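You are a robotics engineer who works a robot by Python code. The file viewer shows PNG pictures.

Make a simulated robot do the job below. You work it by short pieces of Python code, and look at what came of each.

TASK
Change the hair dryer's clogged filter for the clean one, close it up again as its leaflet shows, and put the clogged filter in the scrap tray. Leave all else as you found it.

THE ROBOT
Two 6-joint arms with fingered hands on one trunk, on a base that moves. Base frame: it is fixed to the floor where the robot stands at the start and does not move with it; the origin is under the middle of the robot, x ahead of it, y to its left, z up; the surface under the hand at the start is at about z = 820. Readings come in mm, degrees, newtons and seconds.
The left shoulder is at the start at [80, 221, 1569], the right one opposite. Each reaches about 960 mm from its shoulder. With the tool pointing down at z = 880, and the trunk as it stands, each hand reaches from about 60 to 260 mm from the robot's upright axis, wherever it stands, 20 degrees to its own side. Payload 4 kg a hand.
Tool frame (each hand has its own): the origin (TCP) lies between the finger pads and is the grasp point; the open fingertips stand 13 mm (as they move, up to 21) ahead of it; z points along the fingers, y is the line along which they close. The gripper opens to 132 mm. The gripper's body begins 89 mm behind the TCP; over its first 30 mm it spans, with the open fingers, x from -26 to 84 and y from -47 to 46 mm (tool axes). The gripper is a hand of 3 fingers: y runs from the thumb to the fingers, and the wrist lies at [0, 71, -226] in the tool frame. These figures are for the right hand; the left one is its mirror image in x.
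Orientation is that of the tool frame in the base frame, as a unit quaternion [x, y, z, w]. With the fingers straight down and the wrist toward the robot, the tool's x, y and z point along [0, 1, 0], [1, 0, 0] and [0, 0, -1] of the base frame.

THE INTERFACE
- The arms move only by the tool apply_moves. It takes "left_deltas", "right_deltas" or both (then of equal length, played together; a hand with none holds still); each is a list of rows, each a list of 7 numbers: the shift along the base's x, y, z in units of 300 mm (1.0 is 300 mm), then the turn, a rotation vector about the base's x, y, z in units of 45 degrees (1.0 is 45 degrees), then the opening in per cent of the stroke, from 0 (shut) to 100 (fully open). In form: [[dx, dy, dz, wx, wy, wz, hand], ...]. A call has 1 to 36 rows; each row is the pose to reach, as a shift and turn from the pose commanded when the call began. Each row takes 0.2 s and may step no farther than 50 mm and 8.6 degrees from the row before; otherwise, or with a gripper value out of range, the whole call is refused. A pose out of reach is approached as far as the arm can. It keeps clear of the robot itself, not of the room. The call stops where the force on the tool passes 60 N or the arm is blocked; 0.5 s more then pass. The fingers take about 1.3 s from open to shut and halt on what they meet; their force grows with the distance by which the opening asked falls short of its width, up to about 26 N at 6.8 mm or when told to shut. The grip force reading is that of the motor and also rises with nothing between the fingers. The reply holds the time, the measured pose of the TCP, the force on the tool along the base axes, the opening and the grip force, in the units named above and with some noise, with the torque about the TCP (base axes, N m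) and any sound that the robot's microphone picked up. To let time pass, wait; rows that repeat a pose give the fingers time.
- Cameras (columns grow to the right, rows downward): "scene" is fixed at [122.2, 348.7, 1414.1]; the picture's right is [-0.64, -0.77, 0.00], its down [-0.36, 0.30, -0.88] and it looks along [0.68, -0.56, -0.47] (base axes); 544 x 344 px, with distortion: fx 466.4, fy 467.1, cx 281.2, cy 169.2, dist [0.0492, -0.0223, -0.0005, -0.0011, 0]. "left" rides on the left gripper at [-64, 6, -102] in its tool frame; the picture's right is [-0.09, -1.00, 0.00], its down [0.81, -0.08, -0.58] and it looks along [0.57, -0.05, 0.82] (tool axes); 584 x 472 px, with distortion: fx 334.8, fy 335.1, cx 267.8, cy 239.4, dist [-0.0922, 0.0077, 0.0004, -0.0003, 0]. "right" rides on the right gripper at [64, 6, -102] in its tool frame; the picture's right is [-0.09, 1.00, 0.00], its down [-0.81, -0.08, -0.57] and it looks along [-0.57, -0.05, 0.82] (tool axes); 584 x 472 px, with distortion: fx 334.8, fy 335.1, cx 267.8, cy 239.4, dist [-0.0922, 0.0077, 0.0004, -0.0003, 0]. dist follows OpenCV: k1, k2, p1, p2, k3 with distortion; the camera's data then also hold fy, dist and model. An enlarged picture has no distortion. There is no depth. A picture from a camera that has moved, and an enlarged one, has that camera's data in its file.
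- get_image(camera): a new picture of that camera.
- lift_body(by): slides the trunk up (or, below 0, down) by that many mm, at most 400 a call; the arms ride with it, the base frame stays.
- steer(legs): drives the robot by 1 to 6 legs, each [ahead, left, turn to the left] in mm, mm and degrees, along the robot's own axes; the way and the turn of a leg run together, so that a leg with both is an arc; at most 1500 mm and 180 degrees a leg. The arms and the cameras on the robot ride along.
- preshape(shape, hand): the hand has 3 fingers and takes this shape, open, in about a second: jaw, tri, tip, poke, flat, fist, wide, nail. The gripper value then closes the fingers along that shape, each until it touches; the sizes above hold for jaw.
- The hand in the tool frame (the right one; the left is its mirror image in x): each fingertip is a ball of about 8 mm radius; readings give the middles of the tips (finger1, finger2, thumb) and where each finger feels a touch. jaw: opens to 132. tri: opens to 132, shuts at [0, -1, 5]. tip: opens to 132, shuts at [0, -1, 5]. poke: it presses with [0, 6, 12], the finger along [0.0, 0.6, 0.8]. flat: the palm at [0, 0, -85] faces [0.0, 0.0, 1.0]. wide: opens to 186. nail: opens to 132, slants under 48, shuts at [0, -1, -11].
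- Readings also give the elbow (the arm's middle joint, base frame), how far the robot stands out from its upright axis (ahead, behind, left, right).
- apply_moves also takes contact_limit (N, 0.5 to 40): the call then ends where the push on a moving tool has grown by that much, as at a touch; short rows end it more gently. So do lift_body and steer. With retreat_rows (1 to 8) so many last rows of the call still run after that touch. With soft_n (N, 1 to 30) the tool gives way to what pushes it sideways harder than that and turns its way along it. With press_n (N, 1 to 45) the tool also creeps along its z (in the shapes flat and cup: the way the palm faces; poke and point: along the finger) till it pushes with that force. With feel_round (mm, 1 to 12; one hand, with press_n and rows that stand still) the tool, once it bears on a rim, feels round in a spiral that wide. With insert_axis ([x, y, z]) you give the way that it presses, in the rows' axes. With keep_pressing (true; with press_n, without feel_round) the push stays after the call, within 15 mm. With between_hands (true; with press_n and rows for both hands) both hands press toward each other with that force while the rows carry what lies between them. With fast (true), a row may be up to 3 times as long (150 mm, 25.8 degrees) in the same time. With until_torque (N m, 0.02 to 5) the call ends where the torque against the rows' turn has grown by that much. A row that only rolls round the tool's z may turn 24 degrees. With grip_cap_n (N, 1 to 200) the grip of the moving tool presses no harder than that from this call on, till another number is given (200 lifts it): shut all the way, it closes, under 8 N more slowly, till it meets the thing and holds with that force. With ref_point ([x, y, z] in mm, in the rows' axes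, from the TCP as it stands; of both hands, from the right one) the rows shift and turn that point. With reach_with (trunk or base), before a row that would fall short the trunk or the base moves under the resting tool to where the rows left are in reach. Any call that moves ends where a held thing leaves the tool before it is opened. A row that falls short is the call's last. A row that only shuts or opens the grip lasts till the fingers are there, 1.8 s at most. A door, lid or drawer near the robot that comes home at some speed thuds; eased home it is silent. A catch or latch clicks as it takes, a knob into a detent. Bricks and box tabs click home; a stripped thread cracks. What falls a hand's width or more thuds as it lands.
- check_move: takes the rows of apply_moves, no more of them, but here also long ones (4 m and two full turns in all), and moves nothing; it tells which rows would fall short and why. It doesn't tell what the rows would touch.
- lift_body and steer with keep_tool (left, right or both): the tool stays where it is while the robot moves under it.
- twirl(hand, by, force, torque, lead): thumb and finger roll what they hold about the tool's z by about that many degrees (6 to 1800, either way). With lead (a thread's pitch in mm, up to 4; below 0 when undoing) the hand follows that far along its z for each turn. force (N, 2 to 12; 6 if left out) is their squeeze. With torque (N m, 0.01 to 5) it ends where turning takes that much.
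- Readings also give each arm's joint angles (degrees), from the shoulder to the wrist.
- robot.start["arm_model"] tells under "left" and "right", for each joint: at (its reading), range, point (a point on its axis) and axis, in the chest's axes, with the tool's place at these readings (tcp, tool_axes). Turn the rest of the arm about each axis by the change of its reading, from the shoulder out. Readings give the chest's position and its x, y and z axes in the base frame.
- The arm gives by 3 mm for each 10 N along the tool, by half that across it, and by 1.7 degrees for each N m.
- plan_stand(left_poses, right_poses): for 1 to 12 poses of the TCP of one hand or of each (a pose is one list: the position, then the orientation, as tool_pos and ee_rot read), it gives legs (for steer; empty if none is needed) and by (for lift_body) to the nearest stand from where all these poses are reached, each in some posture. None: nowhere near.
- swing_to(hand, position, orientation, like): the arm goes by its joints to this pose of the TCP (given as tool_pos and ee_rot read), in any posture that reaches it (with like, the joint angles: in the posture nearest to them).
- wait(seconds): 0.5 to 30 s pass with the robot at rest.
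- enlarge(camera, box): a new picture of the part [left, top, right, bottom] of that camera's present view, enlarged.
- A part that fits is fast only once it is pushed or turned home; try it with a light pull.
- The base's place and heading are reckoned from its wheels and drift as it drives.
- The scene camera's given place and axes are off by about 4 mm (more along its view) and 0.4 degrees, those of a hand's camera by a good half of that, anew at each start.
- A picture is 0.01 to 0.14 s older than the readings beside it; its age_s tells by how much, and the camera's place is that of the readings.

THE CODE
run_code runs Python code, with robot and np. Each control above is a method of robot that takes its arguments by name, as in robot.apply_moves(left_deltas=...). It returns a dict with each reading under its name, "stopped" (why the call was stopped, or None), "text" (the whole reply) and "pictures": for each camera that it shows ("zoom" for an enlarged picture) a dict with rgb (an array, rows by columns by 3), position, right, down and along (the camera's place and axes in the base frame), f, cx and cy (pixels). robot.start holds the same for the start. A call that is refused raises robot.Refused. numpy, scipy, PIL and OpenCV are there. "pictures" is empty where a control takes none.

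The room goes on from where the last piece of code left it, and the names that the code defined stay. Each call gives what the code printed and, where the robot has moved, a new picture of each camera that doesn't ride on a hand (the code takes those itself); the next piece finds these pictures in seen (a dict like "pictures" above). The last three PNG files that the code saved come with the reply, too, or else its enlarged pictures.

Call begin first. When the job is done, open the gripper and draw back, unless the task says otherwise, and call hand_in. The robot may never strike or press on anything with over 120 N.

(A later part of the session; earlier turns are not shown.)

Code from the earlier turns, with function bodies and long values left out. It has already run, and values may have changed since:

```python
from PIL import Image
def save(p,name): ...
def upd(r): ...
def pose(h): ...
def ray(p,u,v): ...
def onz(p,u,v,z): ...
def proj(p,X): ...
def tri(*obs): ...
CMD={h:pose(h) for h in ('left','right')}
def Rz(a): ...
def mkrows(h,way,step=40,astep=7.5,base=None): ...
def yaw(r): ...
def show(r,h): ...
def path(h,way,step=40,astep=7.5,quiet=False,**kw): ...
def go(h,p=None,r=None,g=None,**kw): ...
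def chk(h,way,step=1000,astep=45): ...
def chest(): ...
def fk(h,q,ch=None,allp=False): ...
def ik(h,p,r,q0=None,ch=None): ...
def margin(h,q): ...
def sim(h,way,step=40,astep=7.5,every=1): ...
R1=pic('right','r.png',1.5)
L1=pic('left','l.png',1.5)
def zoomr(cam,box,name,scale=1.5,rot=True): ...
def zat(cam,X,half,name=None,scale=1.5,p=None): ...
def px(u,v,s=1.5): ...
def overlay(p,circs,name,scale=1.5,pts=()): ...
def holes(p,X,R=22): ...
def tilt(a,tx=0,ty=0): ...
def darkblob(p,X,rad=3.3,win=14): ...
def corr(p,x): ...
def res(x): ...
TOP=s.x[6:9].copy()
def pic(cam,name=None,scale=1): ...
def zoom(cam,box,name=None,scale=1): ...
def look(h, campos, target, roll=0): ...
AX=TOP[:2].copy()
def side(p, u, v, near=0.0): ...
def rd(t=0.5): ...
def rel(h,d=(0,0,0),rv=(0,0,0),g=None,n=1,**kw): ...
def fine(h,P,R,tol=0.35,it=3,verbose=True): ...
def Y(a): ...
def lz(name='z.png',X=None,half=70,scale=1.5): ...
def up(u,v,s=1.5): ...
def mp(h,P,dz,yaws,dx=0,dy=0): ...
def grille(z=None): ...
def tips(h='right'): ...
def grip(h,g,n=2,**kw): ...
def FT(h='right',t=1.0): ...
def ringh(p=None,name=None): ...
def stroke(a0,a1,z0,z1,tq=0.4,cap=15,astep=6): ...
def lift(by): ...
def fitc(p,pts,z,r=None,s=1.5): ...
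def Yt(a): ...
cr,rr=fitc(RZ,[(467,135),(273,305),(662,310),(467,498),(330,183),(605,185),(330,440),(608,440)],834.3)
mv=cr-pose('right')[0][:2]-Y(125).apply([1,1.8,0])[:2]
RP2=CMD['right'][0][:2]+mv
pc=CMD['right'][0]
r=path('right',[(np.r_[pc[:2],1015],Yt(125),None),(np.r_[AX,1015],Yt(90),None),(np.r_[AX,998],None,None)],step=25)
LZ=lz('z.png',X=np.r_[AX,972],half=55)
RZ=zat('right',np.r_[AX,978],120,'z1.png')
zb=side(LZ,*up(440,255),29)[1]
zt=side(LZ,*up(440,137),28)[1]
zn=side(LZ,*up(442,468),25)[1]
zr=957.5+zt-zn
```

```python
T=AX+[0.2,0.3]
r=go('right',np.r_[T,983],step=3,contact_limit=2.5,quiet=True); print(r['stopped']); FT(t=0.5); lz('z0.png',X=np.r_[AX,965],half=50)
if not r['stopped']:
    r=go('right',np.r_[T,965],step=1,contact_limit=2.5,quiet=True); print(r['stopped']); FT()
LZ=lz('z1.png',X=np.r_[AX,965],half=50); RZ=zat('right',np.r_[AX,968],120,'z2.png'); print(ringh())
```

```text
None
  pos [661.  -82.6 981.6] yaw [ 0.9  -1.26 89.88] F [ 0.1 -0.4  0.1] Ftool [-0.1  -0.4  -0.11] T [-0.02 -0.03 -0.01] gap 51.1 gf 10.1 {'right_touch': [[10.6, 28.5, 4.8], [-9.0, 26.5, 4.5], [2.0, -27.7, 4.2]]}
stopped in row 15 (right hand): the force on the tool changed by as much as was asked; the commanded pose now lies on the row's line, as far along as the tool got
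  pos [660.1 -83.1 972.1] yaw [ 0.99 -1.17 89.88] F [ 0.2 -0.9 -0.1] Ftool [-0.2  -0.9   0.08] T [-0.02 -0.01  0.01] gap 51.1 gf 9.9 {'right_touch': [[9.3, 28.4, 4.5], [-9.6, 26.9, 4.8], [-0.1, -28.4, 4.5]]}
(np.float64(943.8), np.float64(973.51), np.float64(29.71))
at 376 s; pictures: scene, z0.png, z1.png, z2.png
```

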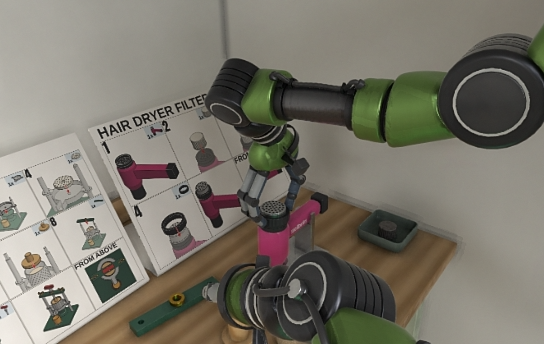

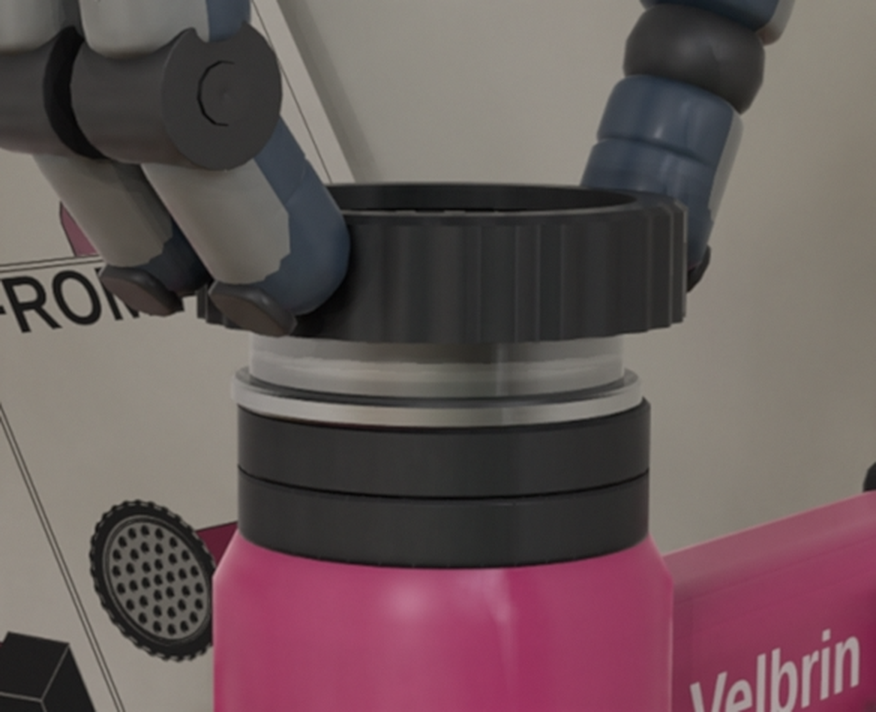

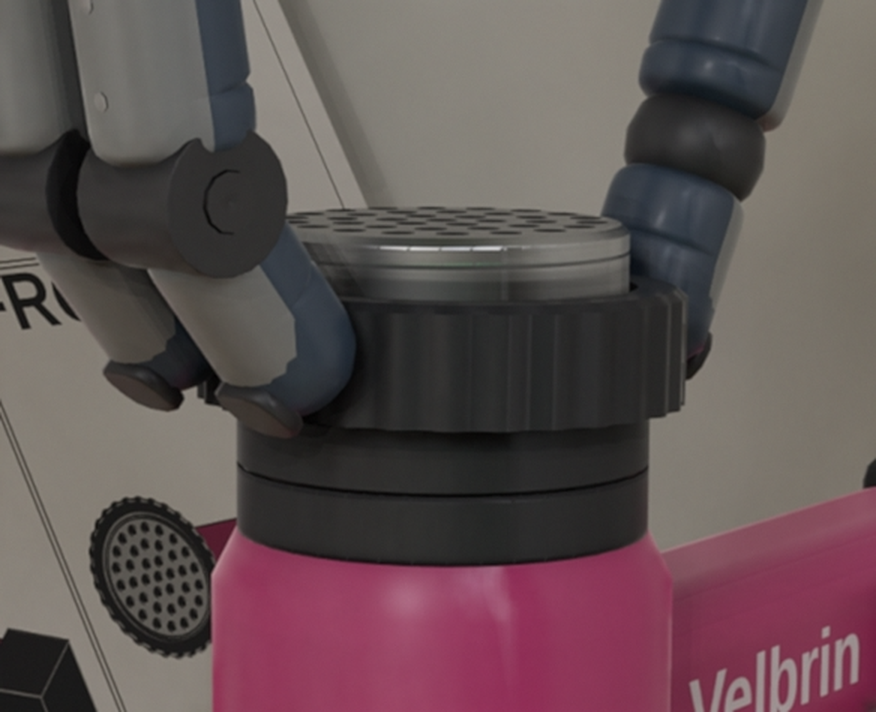

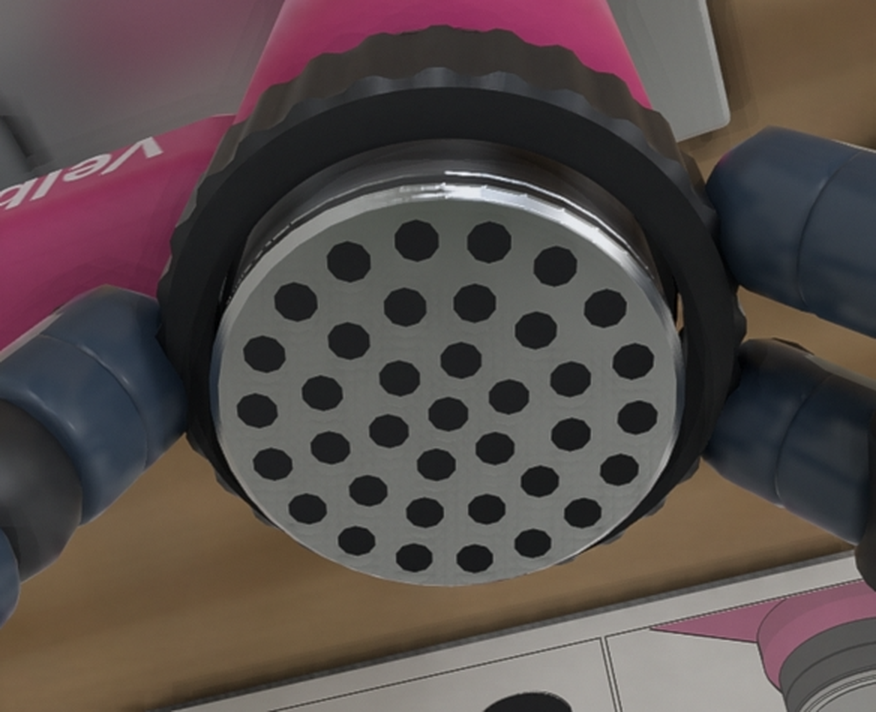

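```python
for i in range(4):
    rel('right',[0,0,-0.9]); F,_=FT(); print(ringh())
    if F[2]>3.5: break
LZ=lz('z1.png',X=np.r_[AX,965],half=50)
```

```text
pos [660.2 -83.1 972. ] yaw [ 0.99 -1.17 89.88] F [0.3 0.2 0.7] Ftool [-0.3   0.22 -0.69] T [ 0.01  0.01 -0.01] gap 51.1 gf 9.8 {'right_touch': [[9.2, 28.5, 5.0], [-8.8, 27.3, 4.6], [0.1, -28.0, 4.1]]}
(np.float64(943.75), np.float64(973.34), np.float64(29.59))
  pos [660.2 -83.4 970.8] yaw [ 0.99 -1.17 89.88] F [-0.1 -0.6  0.7] Ftool [ 0.1  -0.58 -0.71] T [-0.03  0.04  0.  ] gap 51.1 gf 9.5 {'right_touch': [[8.9, 28.1, 4.9], [-8.4, 27.1, 4.3], [-0.3, -27.8, 3.7]]}
(np.float64(943.66), np.float64(971.99), np.float64(28.33))
  pos [660.1 -83.2 970.6] yaw [ 0.99 -1.17 89.88] F [ 0.8 -0.3  2. ] Ftool [-0.8  -0.25 -2.  ] T [ 0.   -0.02  0.  ] gap 51.1 gf 10.2 {'right_touch': [[9.2, 27.5, 6.3], [-9.6, 26.8, 4.6], [-0.8, -28.2, 3.7]]}
(np.float64(943.6), np.float64(971.87), np.float64(28.27))
  pos [659.3 -84.1 969.2] yaw [ 0.9  -1.08 89.88] F [ 0.  -0.3  3.7] Ftool [-0.01 -0.22 -3.71] T [-0.06  0.    0.02] gap 51.2 gf 10.0 {'right_touch': [[8.8, 28.8, 4.9], [-9.5, 27.5, 4.4], [0.3, -28.1, 4.2]]}
(np.float64(943.81), np.float64(971.52), np.float64(27.7))
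at 381 s; pictures: scene, z1.png
```

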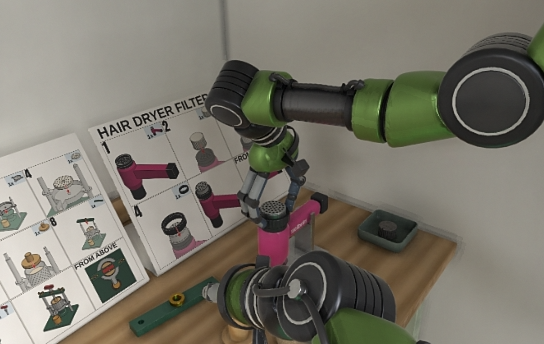

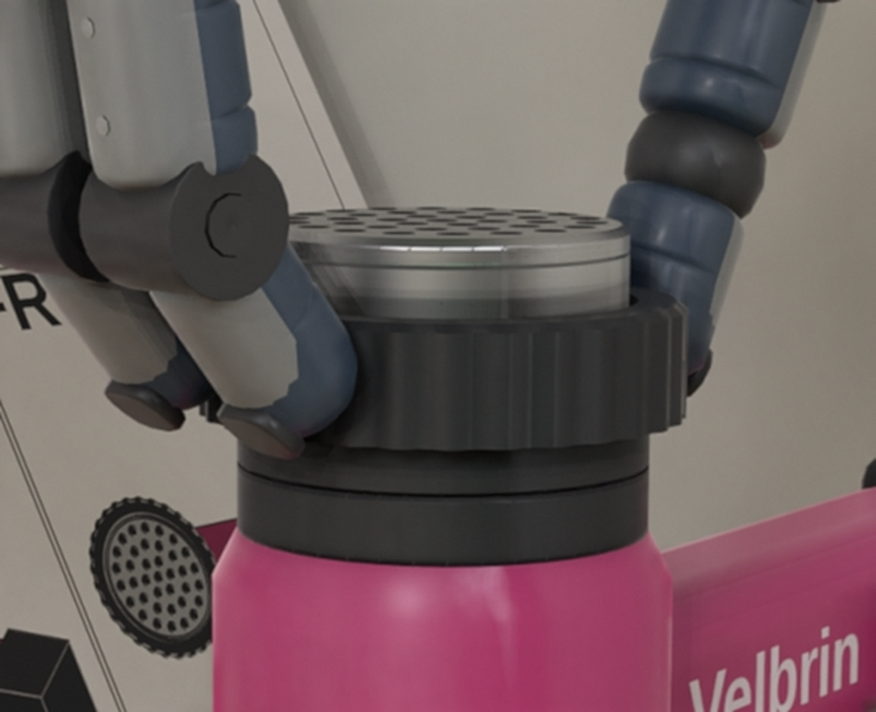

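```python
rel('right',[0,0,0.8])
grip('right',44,2); grip('right',62,2)
CMD['right']=(pose('right')[0],pose('right')[1])
ZG=967
r=go('right',np.r_[AX,ZG],Y(76),contact_limit=5)
print(ringh()); LZ=lz('z1.png',X=np.r_[AX,960],half=45)
X,n,p=grille(); print(X-TOP,n,X[:2]-pose('right')[0][:2])
```

```text
right t 384.8 pos [661.8 -82.5 967.5] rv [-0.09  0.26 75.86] F [1.0, -0.1, 0.0] T [0.02, -0.01, 0.0] gap 81.1 gf 0.2 J [-19.1, 47.2, 0.0, 32.4, -33.5, -102.0, -57.3] STOP None
    {"right joints allow a turn about the tool's z of": [10.0, -110.0]}
(np.float64(943.87), np.float64(971.37), np.float64(27.5))
[-0.74  1.24  0.  ] 37 [-2.69  0.67]
at 385 s; pictures: scene, z1.png
```

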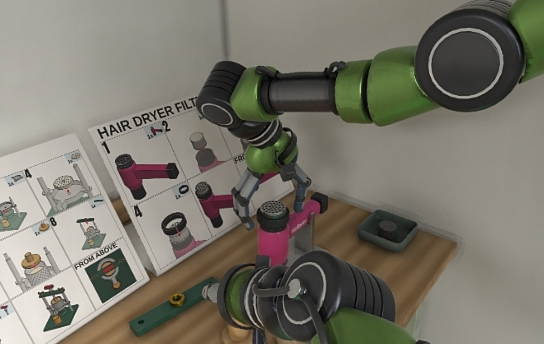

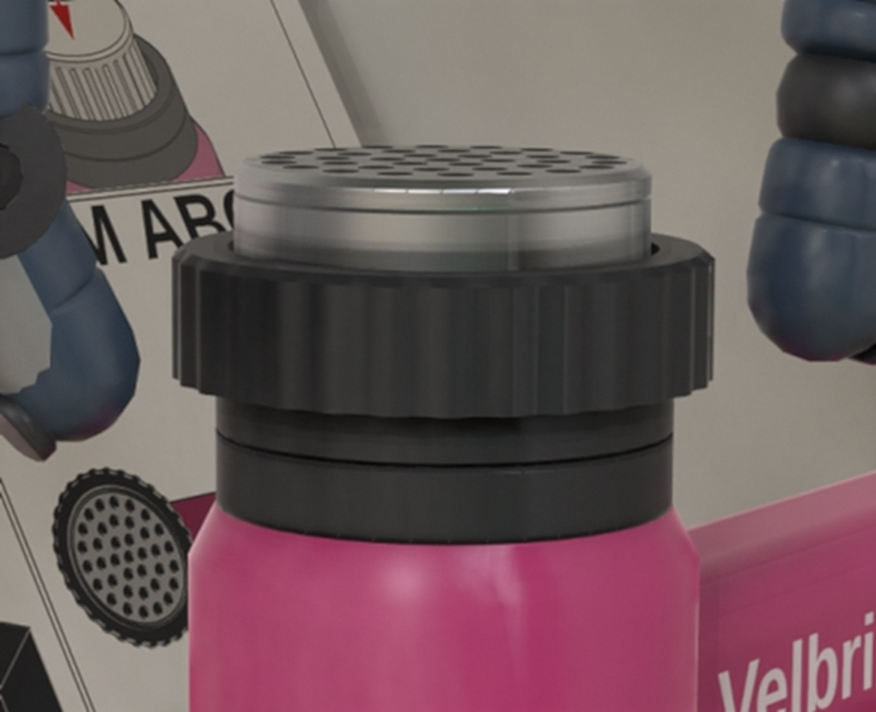

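```python
CMD['right']=(CMD['right'][0]+[1.2,0.3,0],CMD['right'][1])
DONE=0
def tighten(z,push=1.2,tq=0.25,cap=15,a0=172,a1=76,astep=6):
    global DONE
    go('right',np.r_[AX,z],Y(a0),quiet=True)
    grip('right',0,2,grip_cap_n=cap)
    if push: go('right',np.r_[AX,z-push],quiet=True)
    FT(t=0.5)
    r=go('right',np.r_[AX,z-push-3*(a0-a1)/360],Y(a1),quiet=True,astep=astep,until_torque=tq)
    print(r['stopped'],{k:v for k,v in r.items() if 'sound' in k}); FT(t=0.5)
    DONE+=a0-yaw(pose('right')[1])[2]
    return r
r=tighten(ZG)
grip('right',62); print(DONE,ringh(name='z.png'))
```

```text
pos [660.3 -84.  966.2] yaw [  0.     0.   171.97] F [ 1.6 -0.4  1.4] Ftool [ 0.17 -1.64 -1.4 ] T [-0.01  0.02 -0.01] gap 51.2 gf 15.6 {'right_touch': [[9.6, 26.5, 4.8], [-9.3, 29.0, 5.2], [0.5, -27.6, 4.4]]}
None {}
  pos [660.3 -83.6 966. ] yaw [ 0.26 -0.26 75.99] F [-0.6  1.4  1.1] Ftool [ 0.92  1.22 -1.09] T [ 0.07 -0.02  0.06] gap 51.2 gf 15.5 {'right_touch': [[8.7, 26.9, 4.5], [-9.4, 28.9, 5.1], [-0.4, -27.6, 3.2]]}
96.0087604943791 (np.float64(943.99), np.float64(970.73), np.float64(26.74))
at 397 s; pictures: scene, z.png
```

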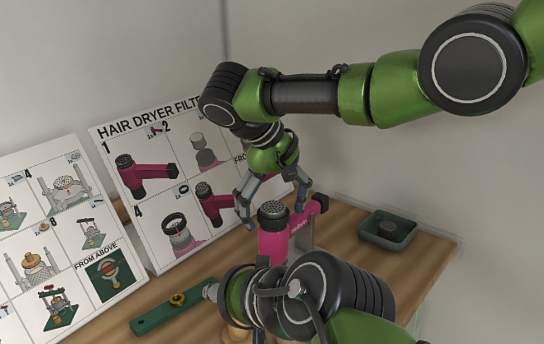

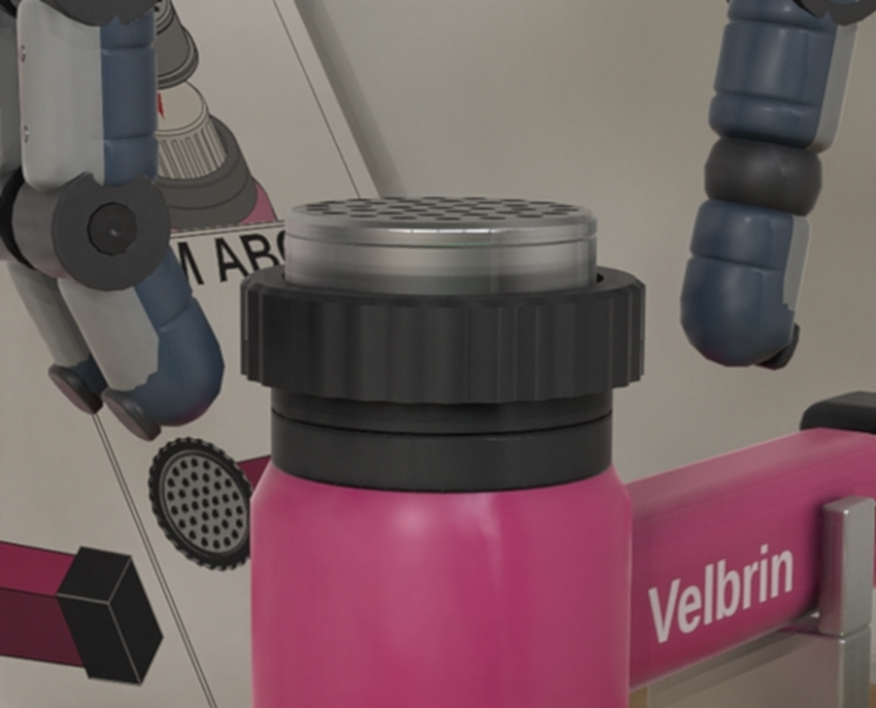

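```python
hprev=26.74
for i in range(6):
    ZG=961+(hprev-21.4)
    r=tighten(ZG,push=0.5)
    if r['stopped']: break
    grip('right',62); h=ringh(name='z.png'); print(DONE,h)
    if abs(hprev-h[2]-0.8)>0.4: break
    hprev=h[2]
```

```text
pos [659.  -84.4 966.6] yaw [  0.24   0.24 172.13] F [ 0.2  0.2 -0.2] Ftool [-0.23 -0.17  0.2 ] T [0.06 0.07 0.03] gap 50.9 gf 14.9 {'right_touch': [[9.7, 27.0, 5.6], [-9.6, 26.1, 5.1], [1.5, -28.2, 3.1]]}
None {}
  pos [661.3 -83.3 965.3] yaw [ 0.44 -0.09 76.33] F [-1.1  2.2 -0.8] Ftool [1.58 1.87 0.82] T [ 0.1  -0.05  0.04] gap 50.7 gf 14.3 {'right_touch': [[9.5, 26.2, 4.8], [-10.1, 27.1, 5.3], [0.1, -29.0, 3.0]]}
191.6764567681758 (np.float64(944.25), np.float64(970.25), np.float64(26.0))
  pos [658.9 -83.8 963.4] yaw [  0.49   0.24 171.97] F [ 0.2 -0.1  0.7] Ftool [ 0.07 -0.21 -0.7 ] T [0.03 0.02 0.01] gap 50.8 gf 14.7 {'right_touch': [[10.5, 24.8, 5.5], [-9.2, 24.4, 5.4], [0.3, -30.8, 4.3]]}
None {}
  pos [660.1 -82.5 965.2] yaw [ 0.26 -0.26 76.1 ] F [1.3 1.4 0.6] Ftool [-0.93  1.67 -0.59] T [ 0.05 -0.04  0.02] gap 50.0 gf 15.5 {'right_touch': [[10.2, 24.8, 5.2], [-9.9, 24.9, 5.6], [-0.1, -31.7, 4.1]]}
287.57152055671264 (np.float64(944.15), np.float64(969.33), np.float64(25.18))
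  pos [660.2 -83.3 964.1] yaw [  0.24   0.   171.81] F [1.5 0.  0.2] Ftool [-0.21 -1.48 -0.2 ] T [ 0.02  0.   -0.02] gap 51.3 gf 14.8 {'right_touch': [[8.5, 27.9, 5.3], [-8.6, 28.1, 4.6], [-1.4, -27.6, 4.2]]}
None {}
  pos [659.8 -83.9 964. ] yaw [ 0.35  0.17 75.98] F [0.4 0.5 0.3] Ftool [-0.27  0.58 -0.3 ] T [ 0.1  -0.05  0.03] gap 51.3 gf 14.8 {'right_touch': [[9.2, 27.2, 5.5], [-8.8, 28.6, 5.8], [-1.3, -28.0, 4.4]]}
383.5942894280796 (np.float64(944.1), np.float64(968.52), np.float64(24.42))
  pos [659.9 -85.4 964.4] yaw [  0.37   0.12 172.3 ] F [ 1.2 -1.5 -0.4] Ftool [ 1.32 -1.39  0.4 ] T [0.01 0.03 0.03] gap 51.0 gf 14.9 {'right_touch': [[8.7, 28.8, 4.6], [-9.8, 27.7, 5.3], [0.3, -27.3, 3.6]]}
None {}
  pos [659.8 -84.1 962.3] yaw [ 0.44 -0.09 75.98] F [-0.1  1.   0.3] Ftool [ 0.34  0.95 -0.29] T [ 0.11 -0.02  0.03] gap 50.7 gf 15.0 {'right_touch': [[8.5, 27.7, 4.7], [-8.8, 28.4, 4.8], [1.0, -27.7, 3.5]]}
479.6171391112124 (np.float64(943.93), np.float64(967.67), np.float64(23.74))
  pos [659.5 -84.5 962.8] yaw [  0.37   0.12 172.13] F [ 0.7  0.  -0.2] Ftool [-0.1  -0.69  0.2 ] T [0.01 0.03 0.04] gap 51.4 gf 14.8 {'right_touch': [[9.8, 28.6, 5.0], [-10.3, 28.4, 4.7], [1.2, -28.4, 3.9]]}
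None {}
  pos [659.4 -83.9 962.5] yaw [ 0.26 -0.26 75.86] F [-0.4  1.9 -0.3] Ftool [0.85 1.74 0.31] T [0.05 0.01 0.03] gap 51.4 gf 14.8 {'right_touch': [[10.3, 28.4, 5.2], [-9.6, 27.6, 5.6], [0.3, -29.9, 3.3]]}
575.7536611825547 (np.float64(943.99), np.float64(966.9), np.float64(22.91))
  pos [658.9 -84.  962.1] yaw [  0.73   0.24 171.81] F [ 0.1 -0.8 -0.6] Ftool [ 0.78 -0.22  0.6 ] T [ 0.    0.08 -0.02] gap 50.8 gf 15.6 {'right_touch': [[10.4, 26.1, 4.5], [-10.8, 26.8, 4.9], [-1.5, -30.2, 2.4]]}
None {}
  pos [659.5 -82.7 961.3] yaw [ 0.52  0.   76.22] F [0.2 1.3 0.3] Ftool [ 0.12  1.31 -0.29] T [ 0.07 -0.03 -0.01] gap 50.7 gf 15.2 {'right_touch': [[10.1, 26.2, 4.5], [-9.9, 26.9, 5.1], [-0.4, -28.8, 2.6]]}
671.5352437033941 (np.float64(944.06), np.float64(966.24), np.float64(22.19))
at 469 s; pictures: scene, z.png
```

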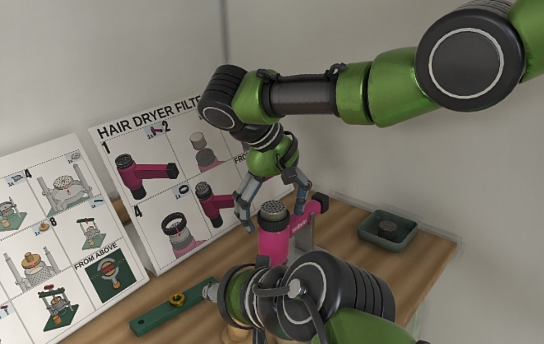

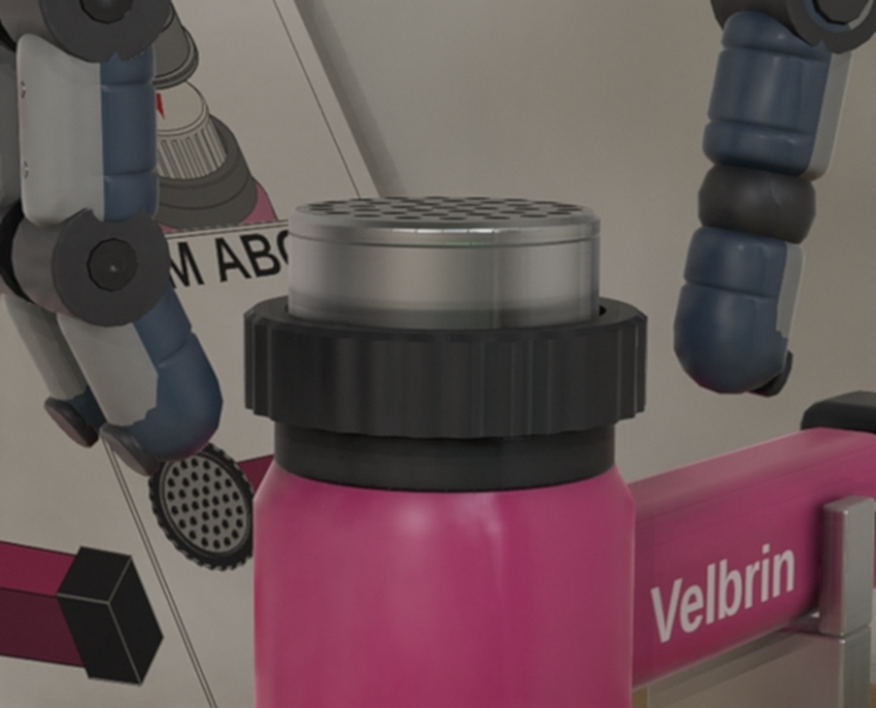

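```python
ZG=961.5
go('right',np.r_[AX,ZG],Y(172),quiet=True); grip('right',0,2,grip_cap_n=18); FT(t=0.5)
for a in range(160,75,-12):
    r=go('right',np.r_[AX,ZG-3*(172-a)/360],Y(a),quiet=True,astep=2,until_torque=0.15); print(a,r['stopped'],{k:v for k,v in r.items() if 'sound' in k}); F,Tq=FT(t=0.5)
    if r['stopped'] or Tq[2]>0.17: break
print(DONE+172-yaw(pose('right')[1])[2]); lz('z.png',X=np.r_[AX,955],half=60); pic('right','r.png',1.5);
```

```text
pos [659.2 -85.4 960.8] yaw [  0.49   0.73 171.88] F [-0.1  0.8  0.7] Ftool [-0.77  0.22 -0.71] T [-0.01  0.03  0.01] gap 50.6 gf 17.8 {'right_touch': [[9.6, 26.3, 4.9], [-8.8, 27.4, 4.6], [-0.3, -28.8, 3.2]]}
160 None {}
  pos [659.  -83.4 960.5] yaw [  0.34   0.11 159.89] F [ 0.1 -0.3  0.2] Ftool [ 0.25 -0.2  -0.2 ] T [0.02 0.03 0.02] gap 50.6 gf 17.8 {'right_touch': [[9.0, 26.0, 4.8], [-9.1, 26.9, 5.8], [-0.1, -28.7, 2.6]]}
148 None {}
  pos [659.3 -83.3 960.5] yaw [  0.22   0.65 148.  ] F [ 1.6  0.5 -0.3] Ftool [-1.27 -1.09  0.29] T [0.08 0.08 0.04] gap 50.6 gf 17.5 {'right_touch': [[8.5, 27.2, 5.5], [-8.1, 26.0, 5.2], [-0.2, -28.5, 3.4]]}
136 None {}
  pos [659.2 -83.6 960.4] yaw [  0.52   0.1  136.26] F [-0.5 -0.2 -0.1] Ftool [0.49 0.22 0.1 ] T [0.05 0.05 0.05] gap 50.6 gf 18.5 {'right_touch': [[9.1, 26.7, 5.2], [-9.4, 27.5, 5.2], [-0.4, -28.6, 3.1]]}
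124 None {}
  pos [660.  -83.6 961.2] yaw [  0.5    0.1  123.97] F [-1.1  1.1  0.4] Ftool [ 0.3   1.53 -0.39] T [0.05 0.06 0.02] gap 50.2 gf 18.0 {'right_touch': [[8.5, 26.7, 4.4], [-9.5, 26.7, 4.8], [0.0, -28.9, 3.4]]}
112 None {}
  pos [661.1 -84.5 960.8] yaw [  0.57   0.   112.37] F [ 0.1  0.8 -0.4] Ftool [-0.4  0.7  0.4] T [0.07 0.04 0.01] gap 50.2 gf 17.4 {'right_touch': [[8.9, 27.4, 4.8], [-9.3, 26.8, 5.5], [0.8, -28.2, 3.6]]}
100 None {}
  pos [660.7 -84.4 960.7] yaw [  0.09  -0.09 100.21] F [-0.1 -1.3 -0.5] Ftool [ 0.33 -1.26  0.5 ] T [0.09 0.01 0.06] gap 50.2 gf 18.1 {'right_touch': [[8.6, 25.8, 4.5], [-9.0, 26.9, 4.9], [-0.1, -29.1, 3.4]]}
88 None {}
  pos [660.8 -84.3 960.6] yaw [ 0.45 -0.09 88.74] F [ 1.4  0.2 -0.3] Ftool [-1.4   0.23  0.3 ] T [0.03 0.   0.17] gap 50.2 gf 17.9 {'right_touch': [[9.1, 26.3, 5.1], [-8.4, 26.9, 4.7], [-0.1, -29.1, 2.7]]}
76 stopped in row 5 (right hand): the torque grew by the amount asked; the commanded pose is now the measured one {}
  pos [661.  -84.1 960.5] yaw [ 0.35  0.   80.24] F [1.3 0.8 0.4] Ftool [-1.14  1.01 -0.4 ] T [ 0.05 -0.02  0.2 ] gap 50.2 gf 18.2 {'right_touch': [[9.0, 25.6, 4.3], [-9.8, 26.8, 5.2], [-0.4, -28.9, 3.1]]}
763.2912346210138
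at 492 s; pictures: scene, z.png, r.png
```

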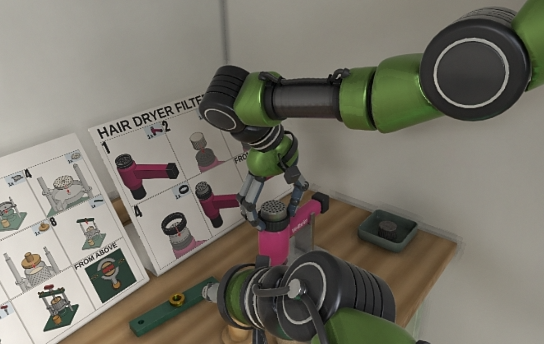

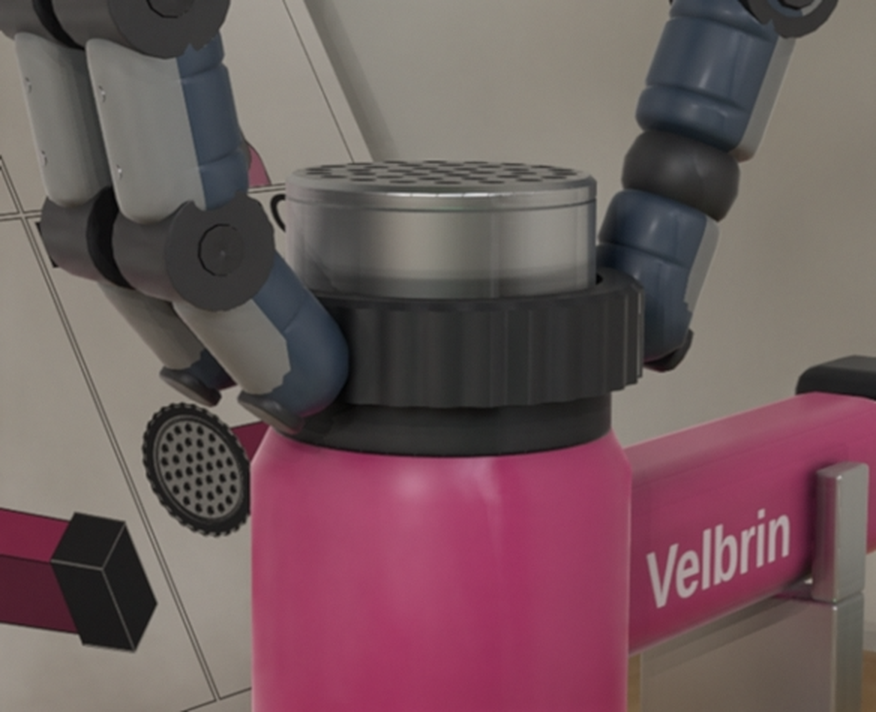

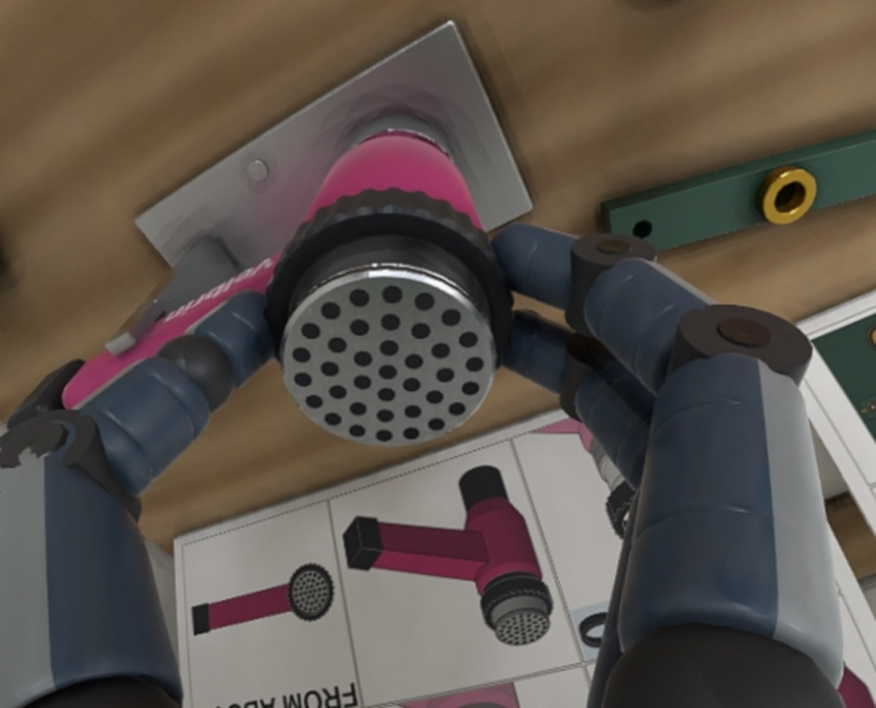

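```python
grip('right',62); print('height',ringh(name='z0.png'),'start 21.34')
CMD['right']=(pose('right')[0],pose('right')[1]); ZG=961
go('right',np.r_[AX,ZG],Y(110),quiet=True); grip('right',0,2,grip_cap_n=18); FT(t=0.5)
pa=pic('right')
for a in np.arange(108.5,95,-1.5):
    r=go('right',np.r_[AX,ZG],Y(a),quiet=True); 
    Tz=np.mean([rd(0.5)['right_torque'][2] for _ in range(3)]); print(a,round(yaw(pose('right')[1])[2],1),round(Tz,3),{k:v for k,v in r.items() if 'sound' in k})
    if Tz>0.27: break
FT()
```

```text
height (np.float64(943.91), np.float64(965.39), np.float64(21.48)) start 21.34
  pos [658.1 -81.1 961.4] yaw [ -0.09  -0.09 110.04] F [0.2 0.4 0.3] Ftool [-0.33  0.31 -0.3 ] T [ 0.06  0.02 -0.03] gap 49.7 gf 18.6 {'right_touch': [[9.3, 23.1, 4.9], [-10.4, 25.3, 5.3], [0.5, -31.9, 2.6]]}
108.5 108.9 0.157 {}
107.0 107.7 0.28 {}
  pos [658.1 -81.1 961.3] yaw [  0.09  -0.09 107.72] F [ 2.4  1.8 -0.3] Ftool [-2.83  0.98  0.3 ] T [ 0.01 -0.02  0.28] gap 49.6 gf 17.8 {'right_touch': [[8.9, 23.0, 5.0], [-9.0, 25.7, 5.0], [-0.3, -30.8, 2.8]]}
at 503 s; pictures: scene, z0.png
```

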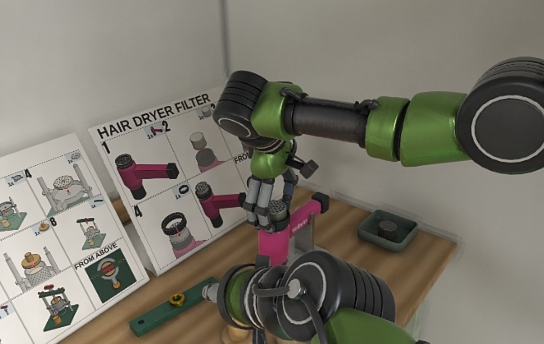

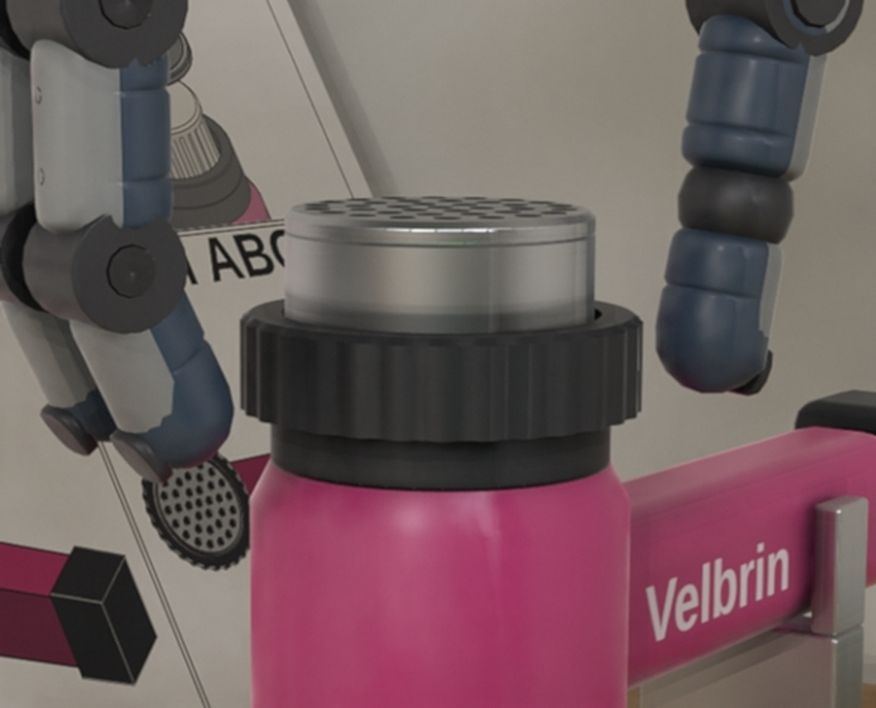

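```python
go('right',np.r_[AX,ZG],Y(109),quiet=True)
grip('right',62); 
r=go('right',np.r_[AX,1020],step=10,contact_limit=4)
print(ringh(name='z0.png'))
r=upd(robot.lift_body(by=50)); 
for h in CMD: CMD[h]=pose(h)
w=[([570,-170,1130],Y(112),100)]; sim('right',w); r=path('right',w,step=25)
RF=pic('right'); Image.fromarray(np.hstack([R1['rgb'],RF['rgb']])).save('cmp.png')
pl,rl=CMD['left']
w=[(pl+[0,0,110],None,None),([540,200,1170],Y(-120),None),([560,300,1130],None,None)]; sim('left',w); r=path('left',w,step=30)
LF=pic('left'); Image.fromarray(np.hstack([L1['rgb'],LF['rgb']])).save('cmp2.png')
```

```text
right t 508.3 pos [ 658.5  -82.9 1020.6] rv [  0.09  -0.09 109.  ] F [-0.4, 0.8, 0.3] T [-0.01, 0.0, -0.01] gap 81.2 gf 0.1 J [-20.2, 35.0, 0.0, 63.5, -40.3, -97.4, -94.5] STOP None
    {"right joints allow a turn about the tool's z of": [40.0, -70.0]}
(np.float64(943.92), np.float64(965.4), np.float64(21.48))
4 [(np.float64(0.0), 15), (np.float64(0.0), 13), (np.float64(0.0), 11), (np.float64(0.0), 9)] end [ -14.   19.    0.   98.  -41. -106. -114.]
right t 511.6 pos [ 569.9 -171.1 1129.1] rv [ -0.29   0.1  111.79] F [-0.6, -0.1, 0.2] T [-0.03, 0.04, 0.01] gap 131.3 gf 0.1 J [-14.2, 18.8, 0.0, 99.5, -41.8, -106.5, -114.4] STOP None
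    {"right joints allow a turn about the tool's z of": [10.0, -60.0]}
13 [(np.float64(0.0), 28), (np.float64(0.0), 23), (np.float64(0.0), 18), (np.float64(0.0), 17), (np.float64(0.0), 18), (np.float64(0.0), 20), (np.float64(0.0), 22), (np.float64(0.0), 17), (np.float64(0.0), 12), (np.float64(0.0), 8), (np.float64(0.0), 12), (np.float64(0.0), 16), (np.float64(0.0), 20)] end [   2.   15.    0.  105.  -33.  -95. -133.]
left t 515.9 pos [ 560.7  299.7 1129.6] rv [   0.      0.2  -119.91] F [0.7, -0.9, -0.1] T [-0.03, -0.03, 0.03] gap 131.8 gf 0.0 J [2.3, 14.1, 0.0, 106.4, -33.2, -95.2, -133.0] STOP None
    {"left joints allow a turn about the tool's z of": [40.0, -30.0]}
at 516 s; pictures: scene, z0.png, cmp.png, cmp2.png
```

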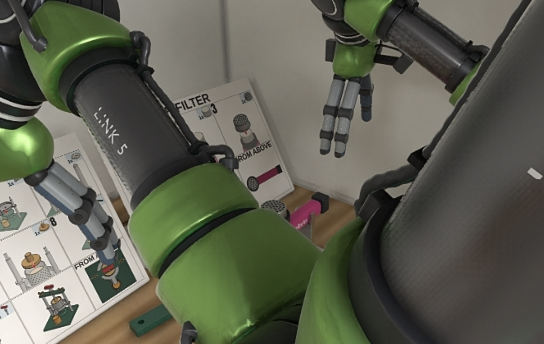

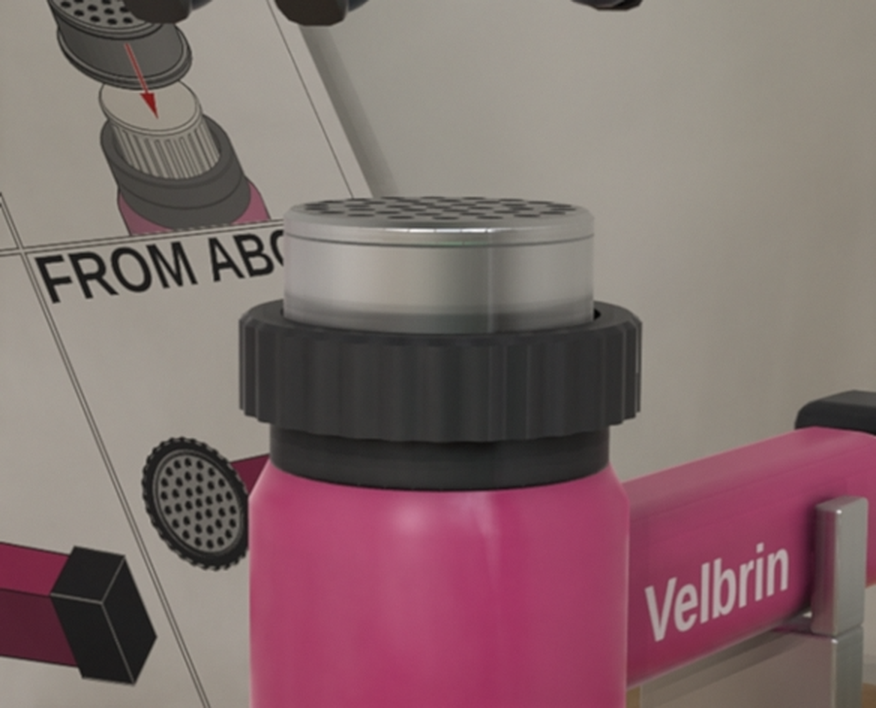

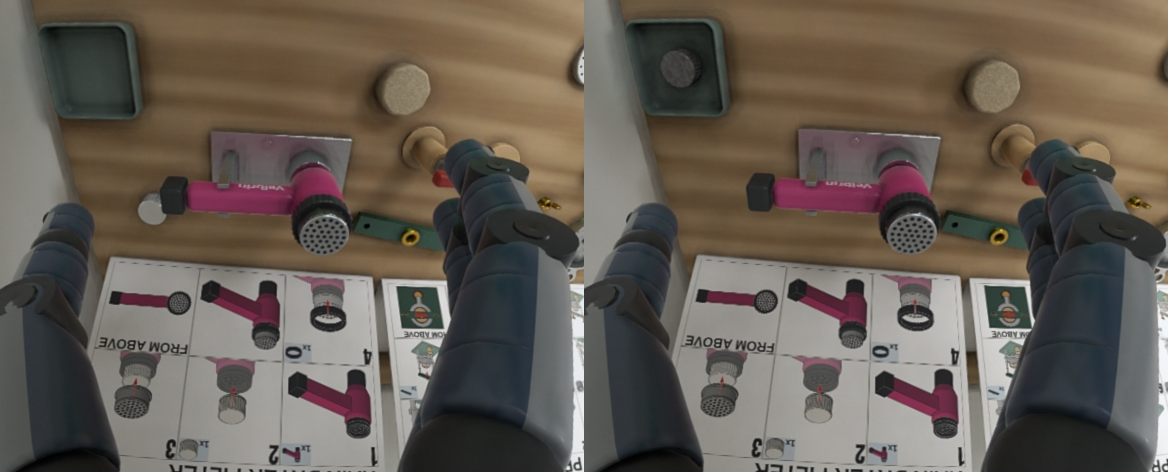

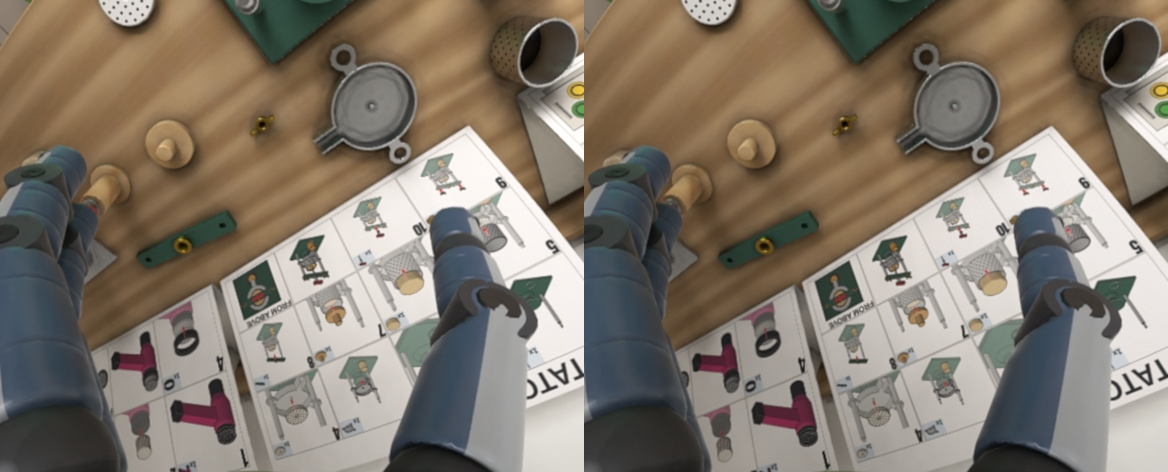

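Request:
hand_in()

```text
Handed in.
```

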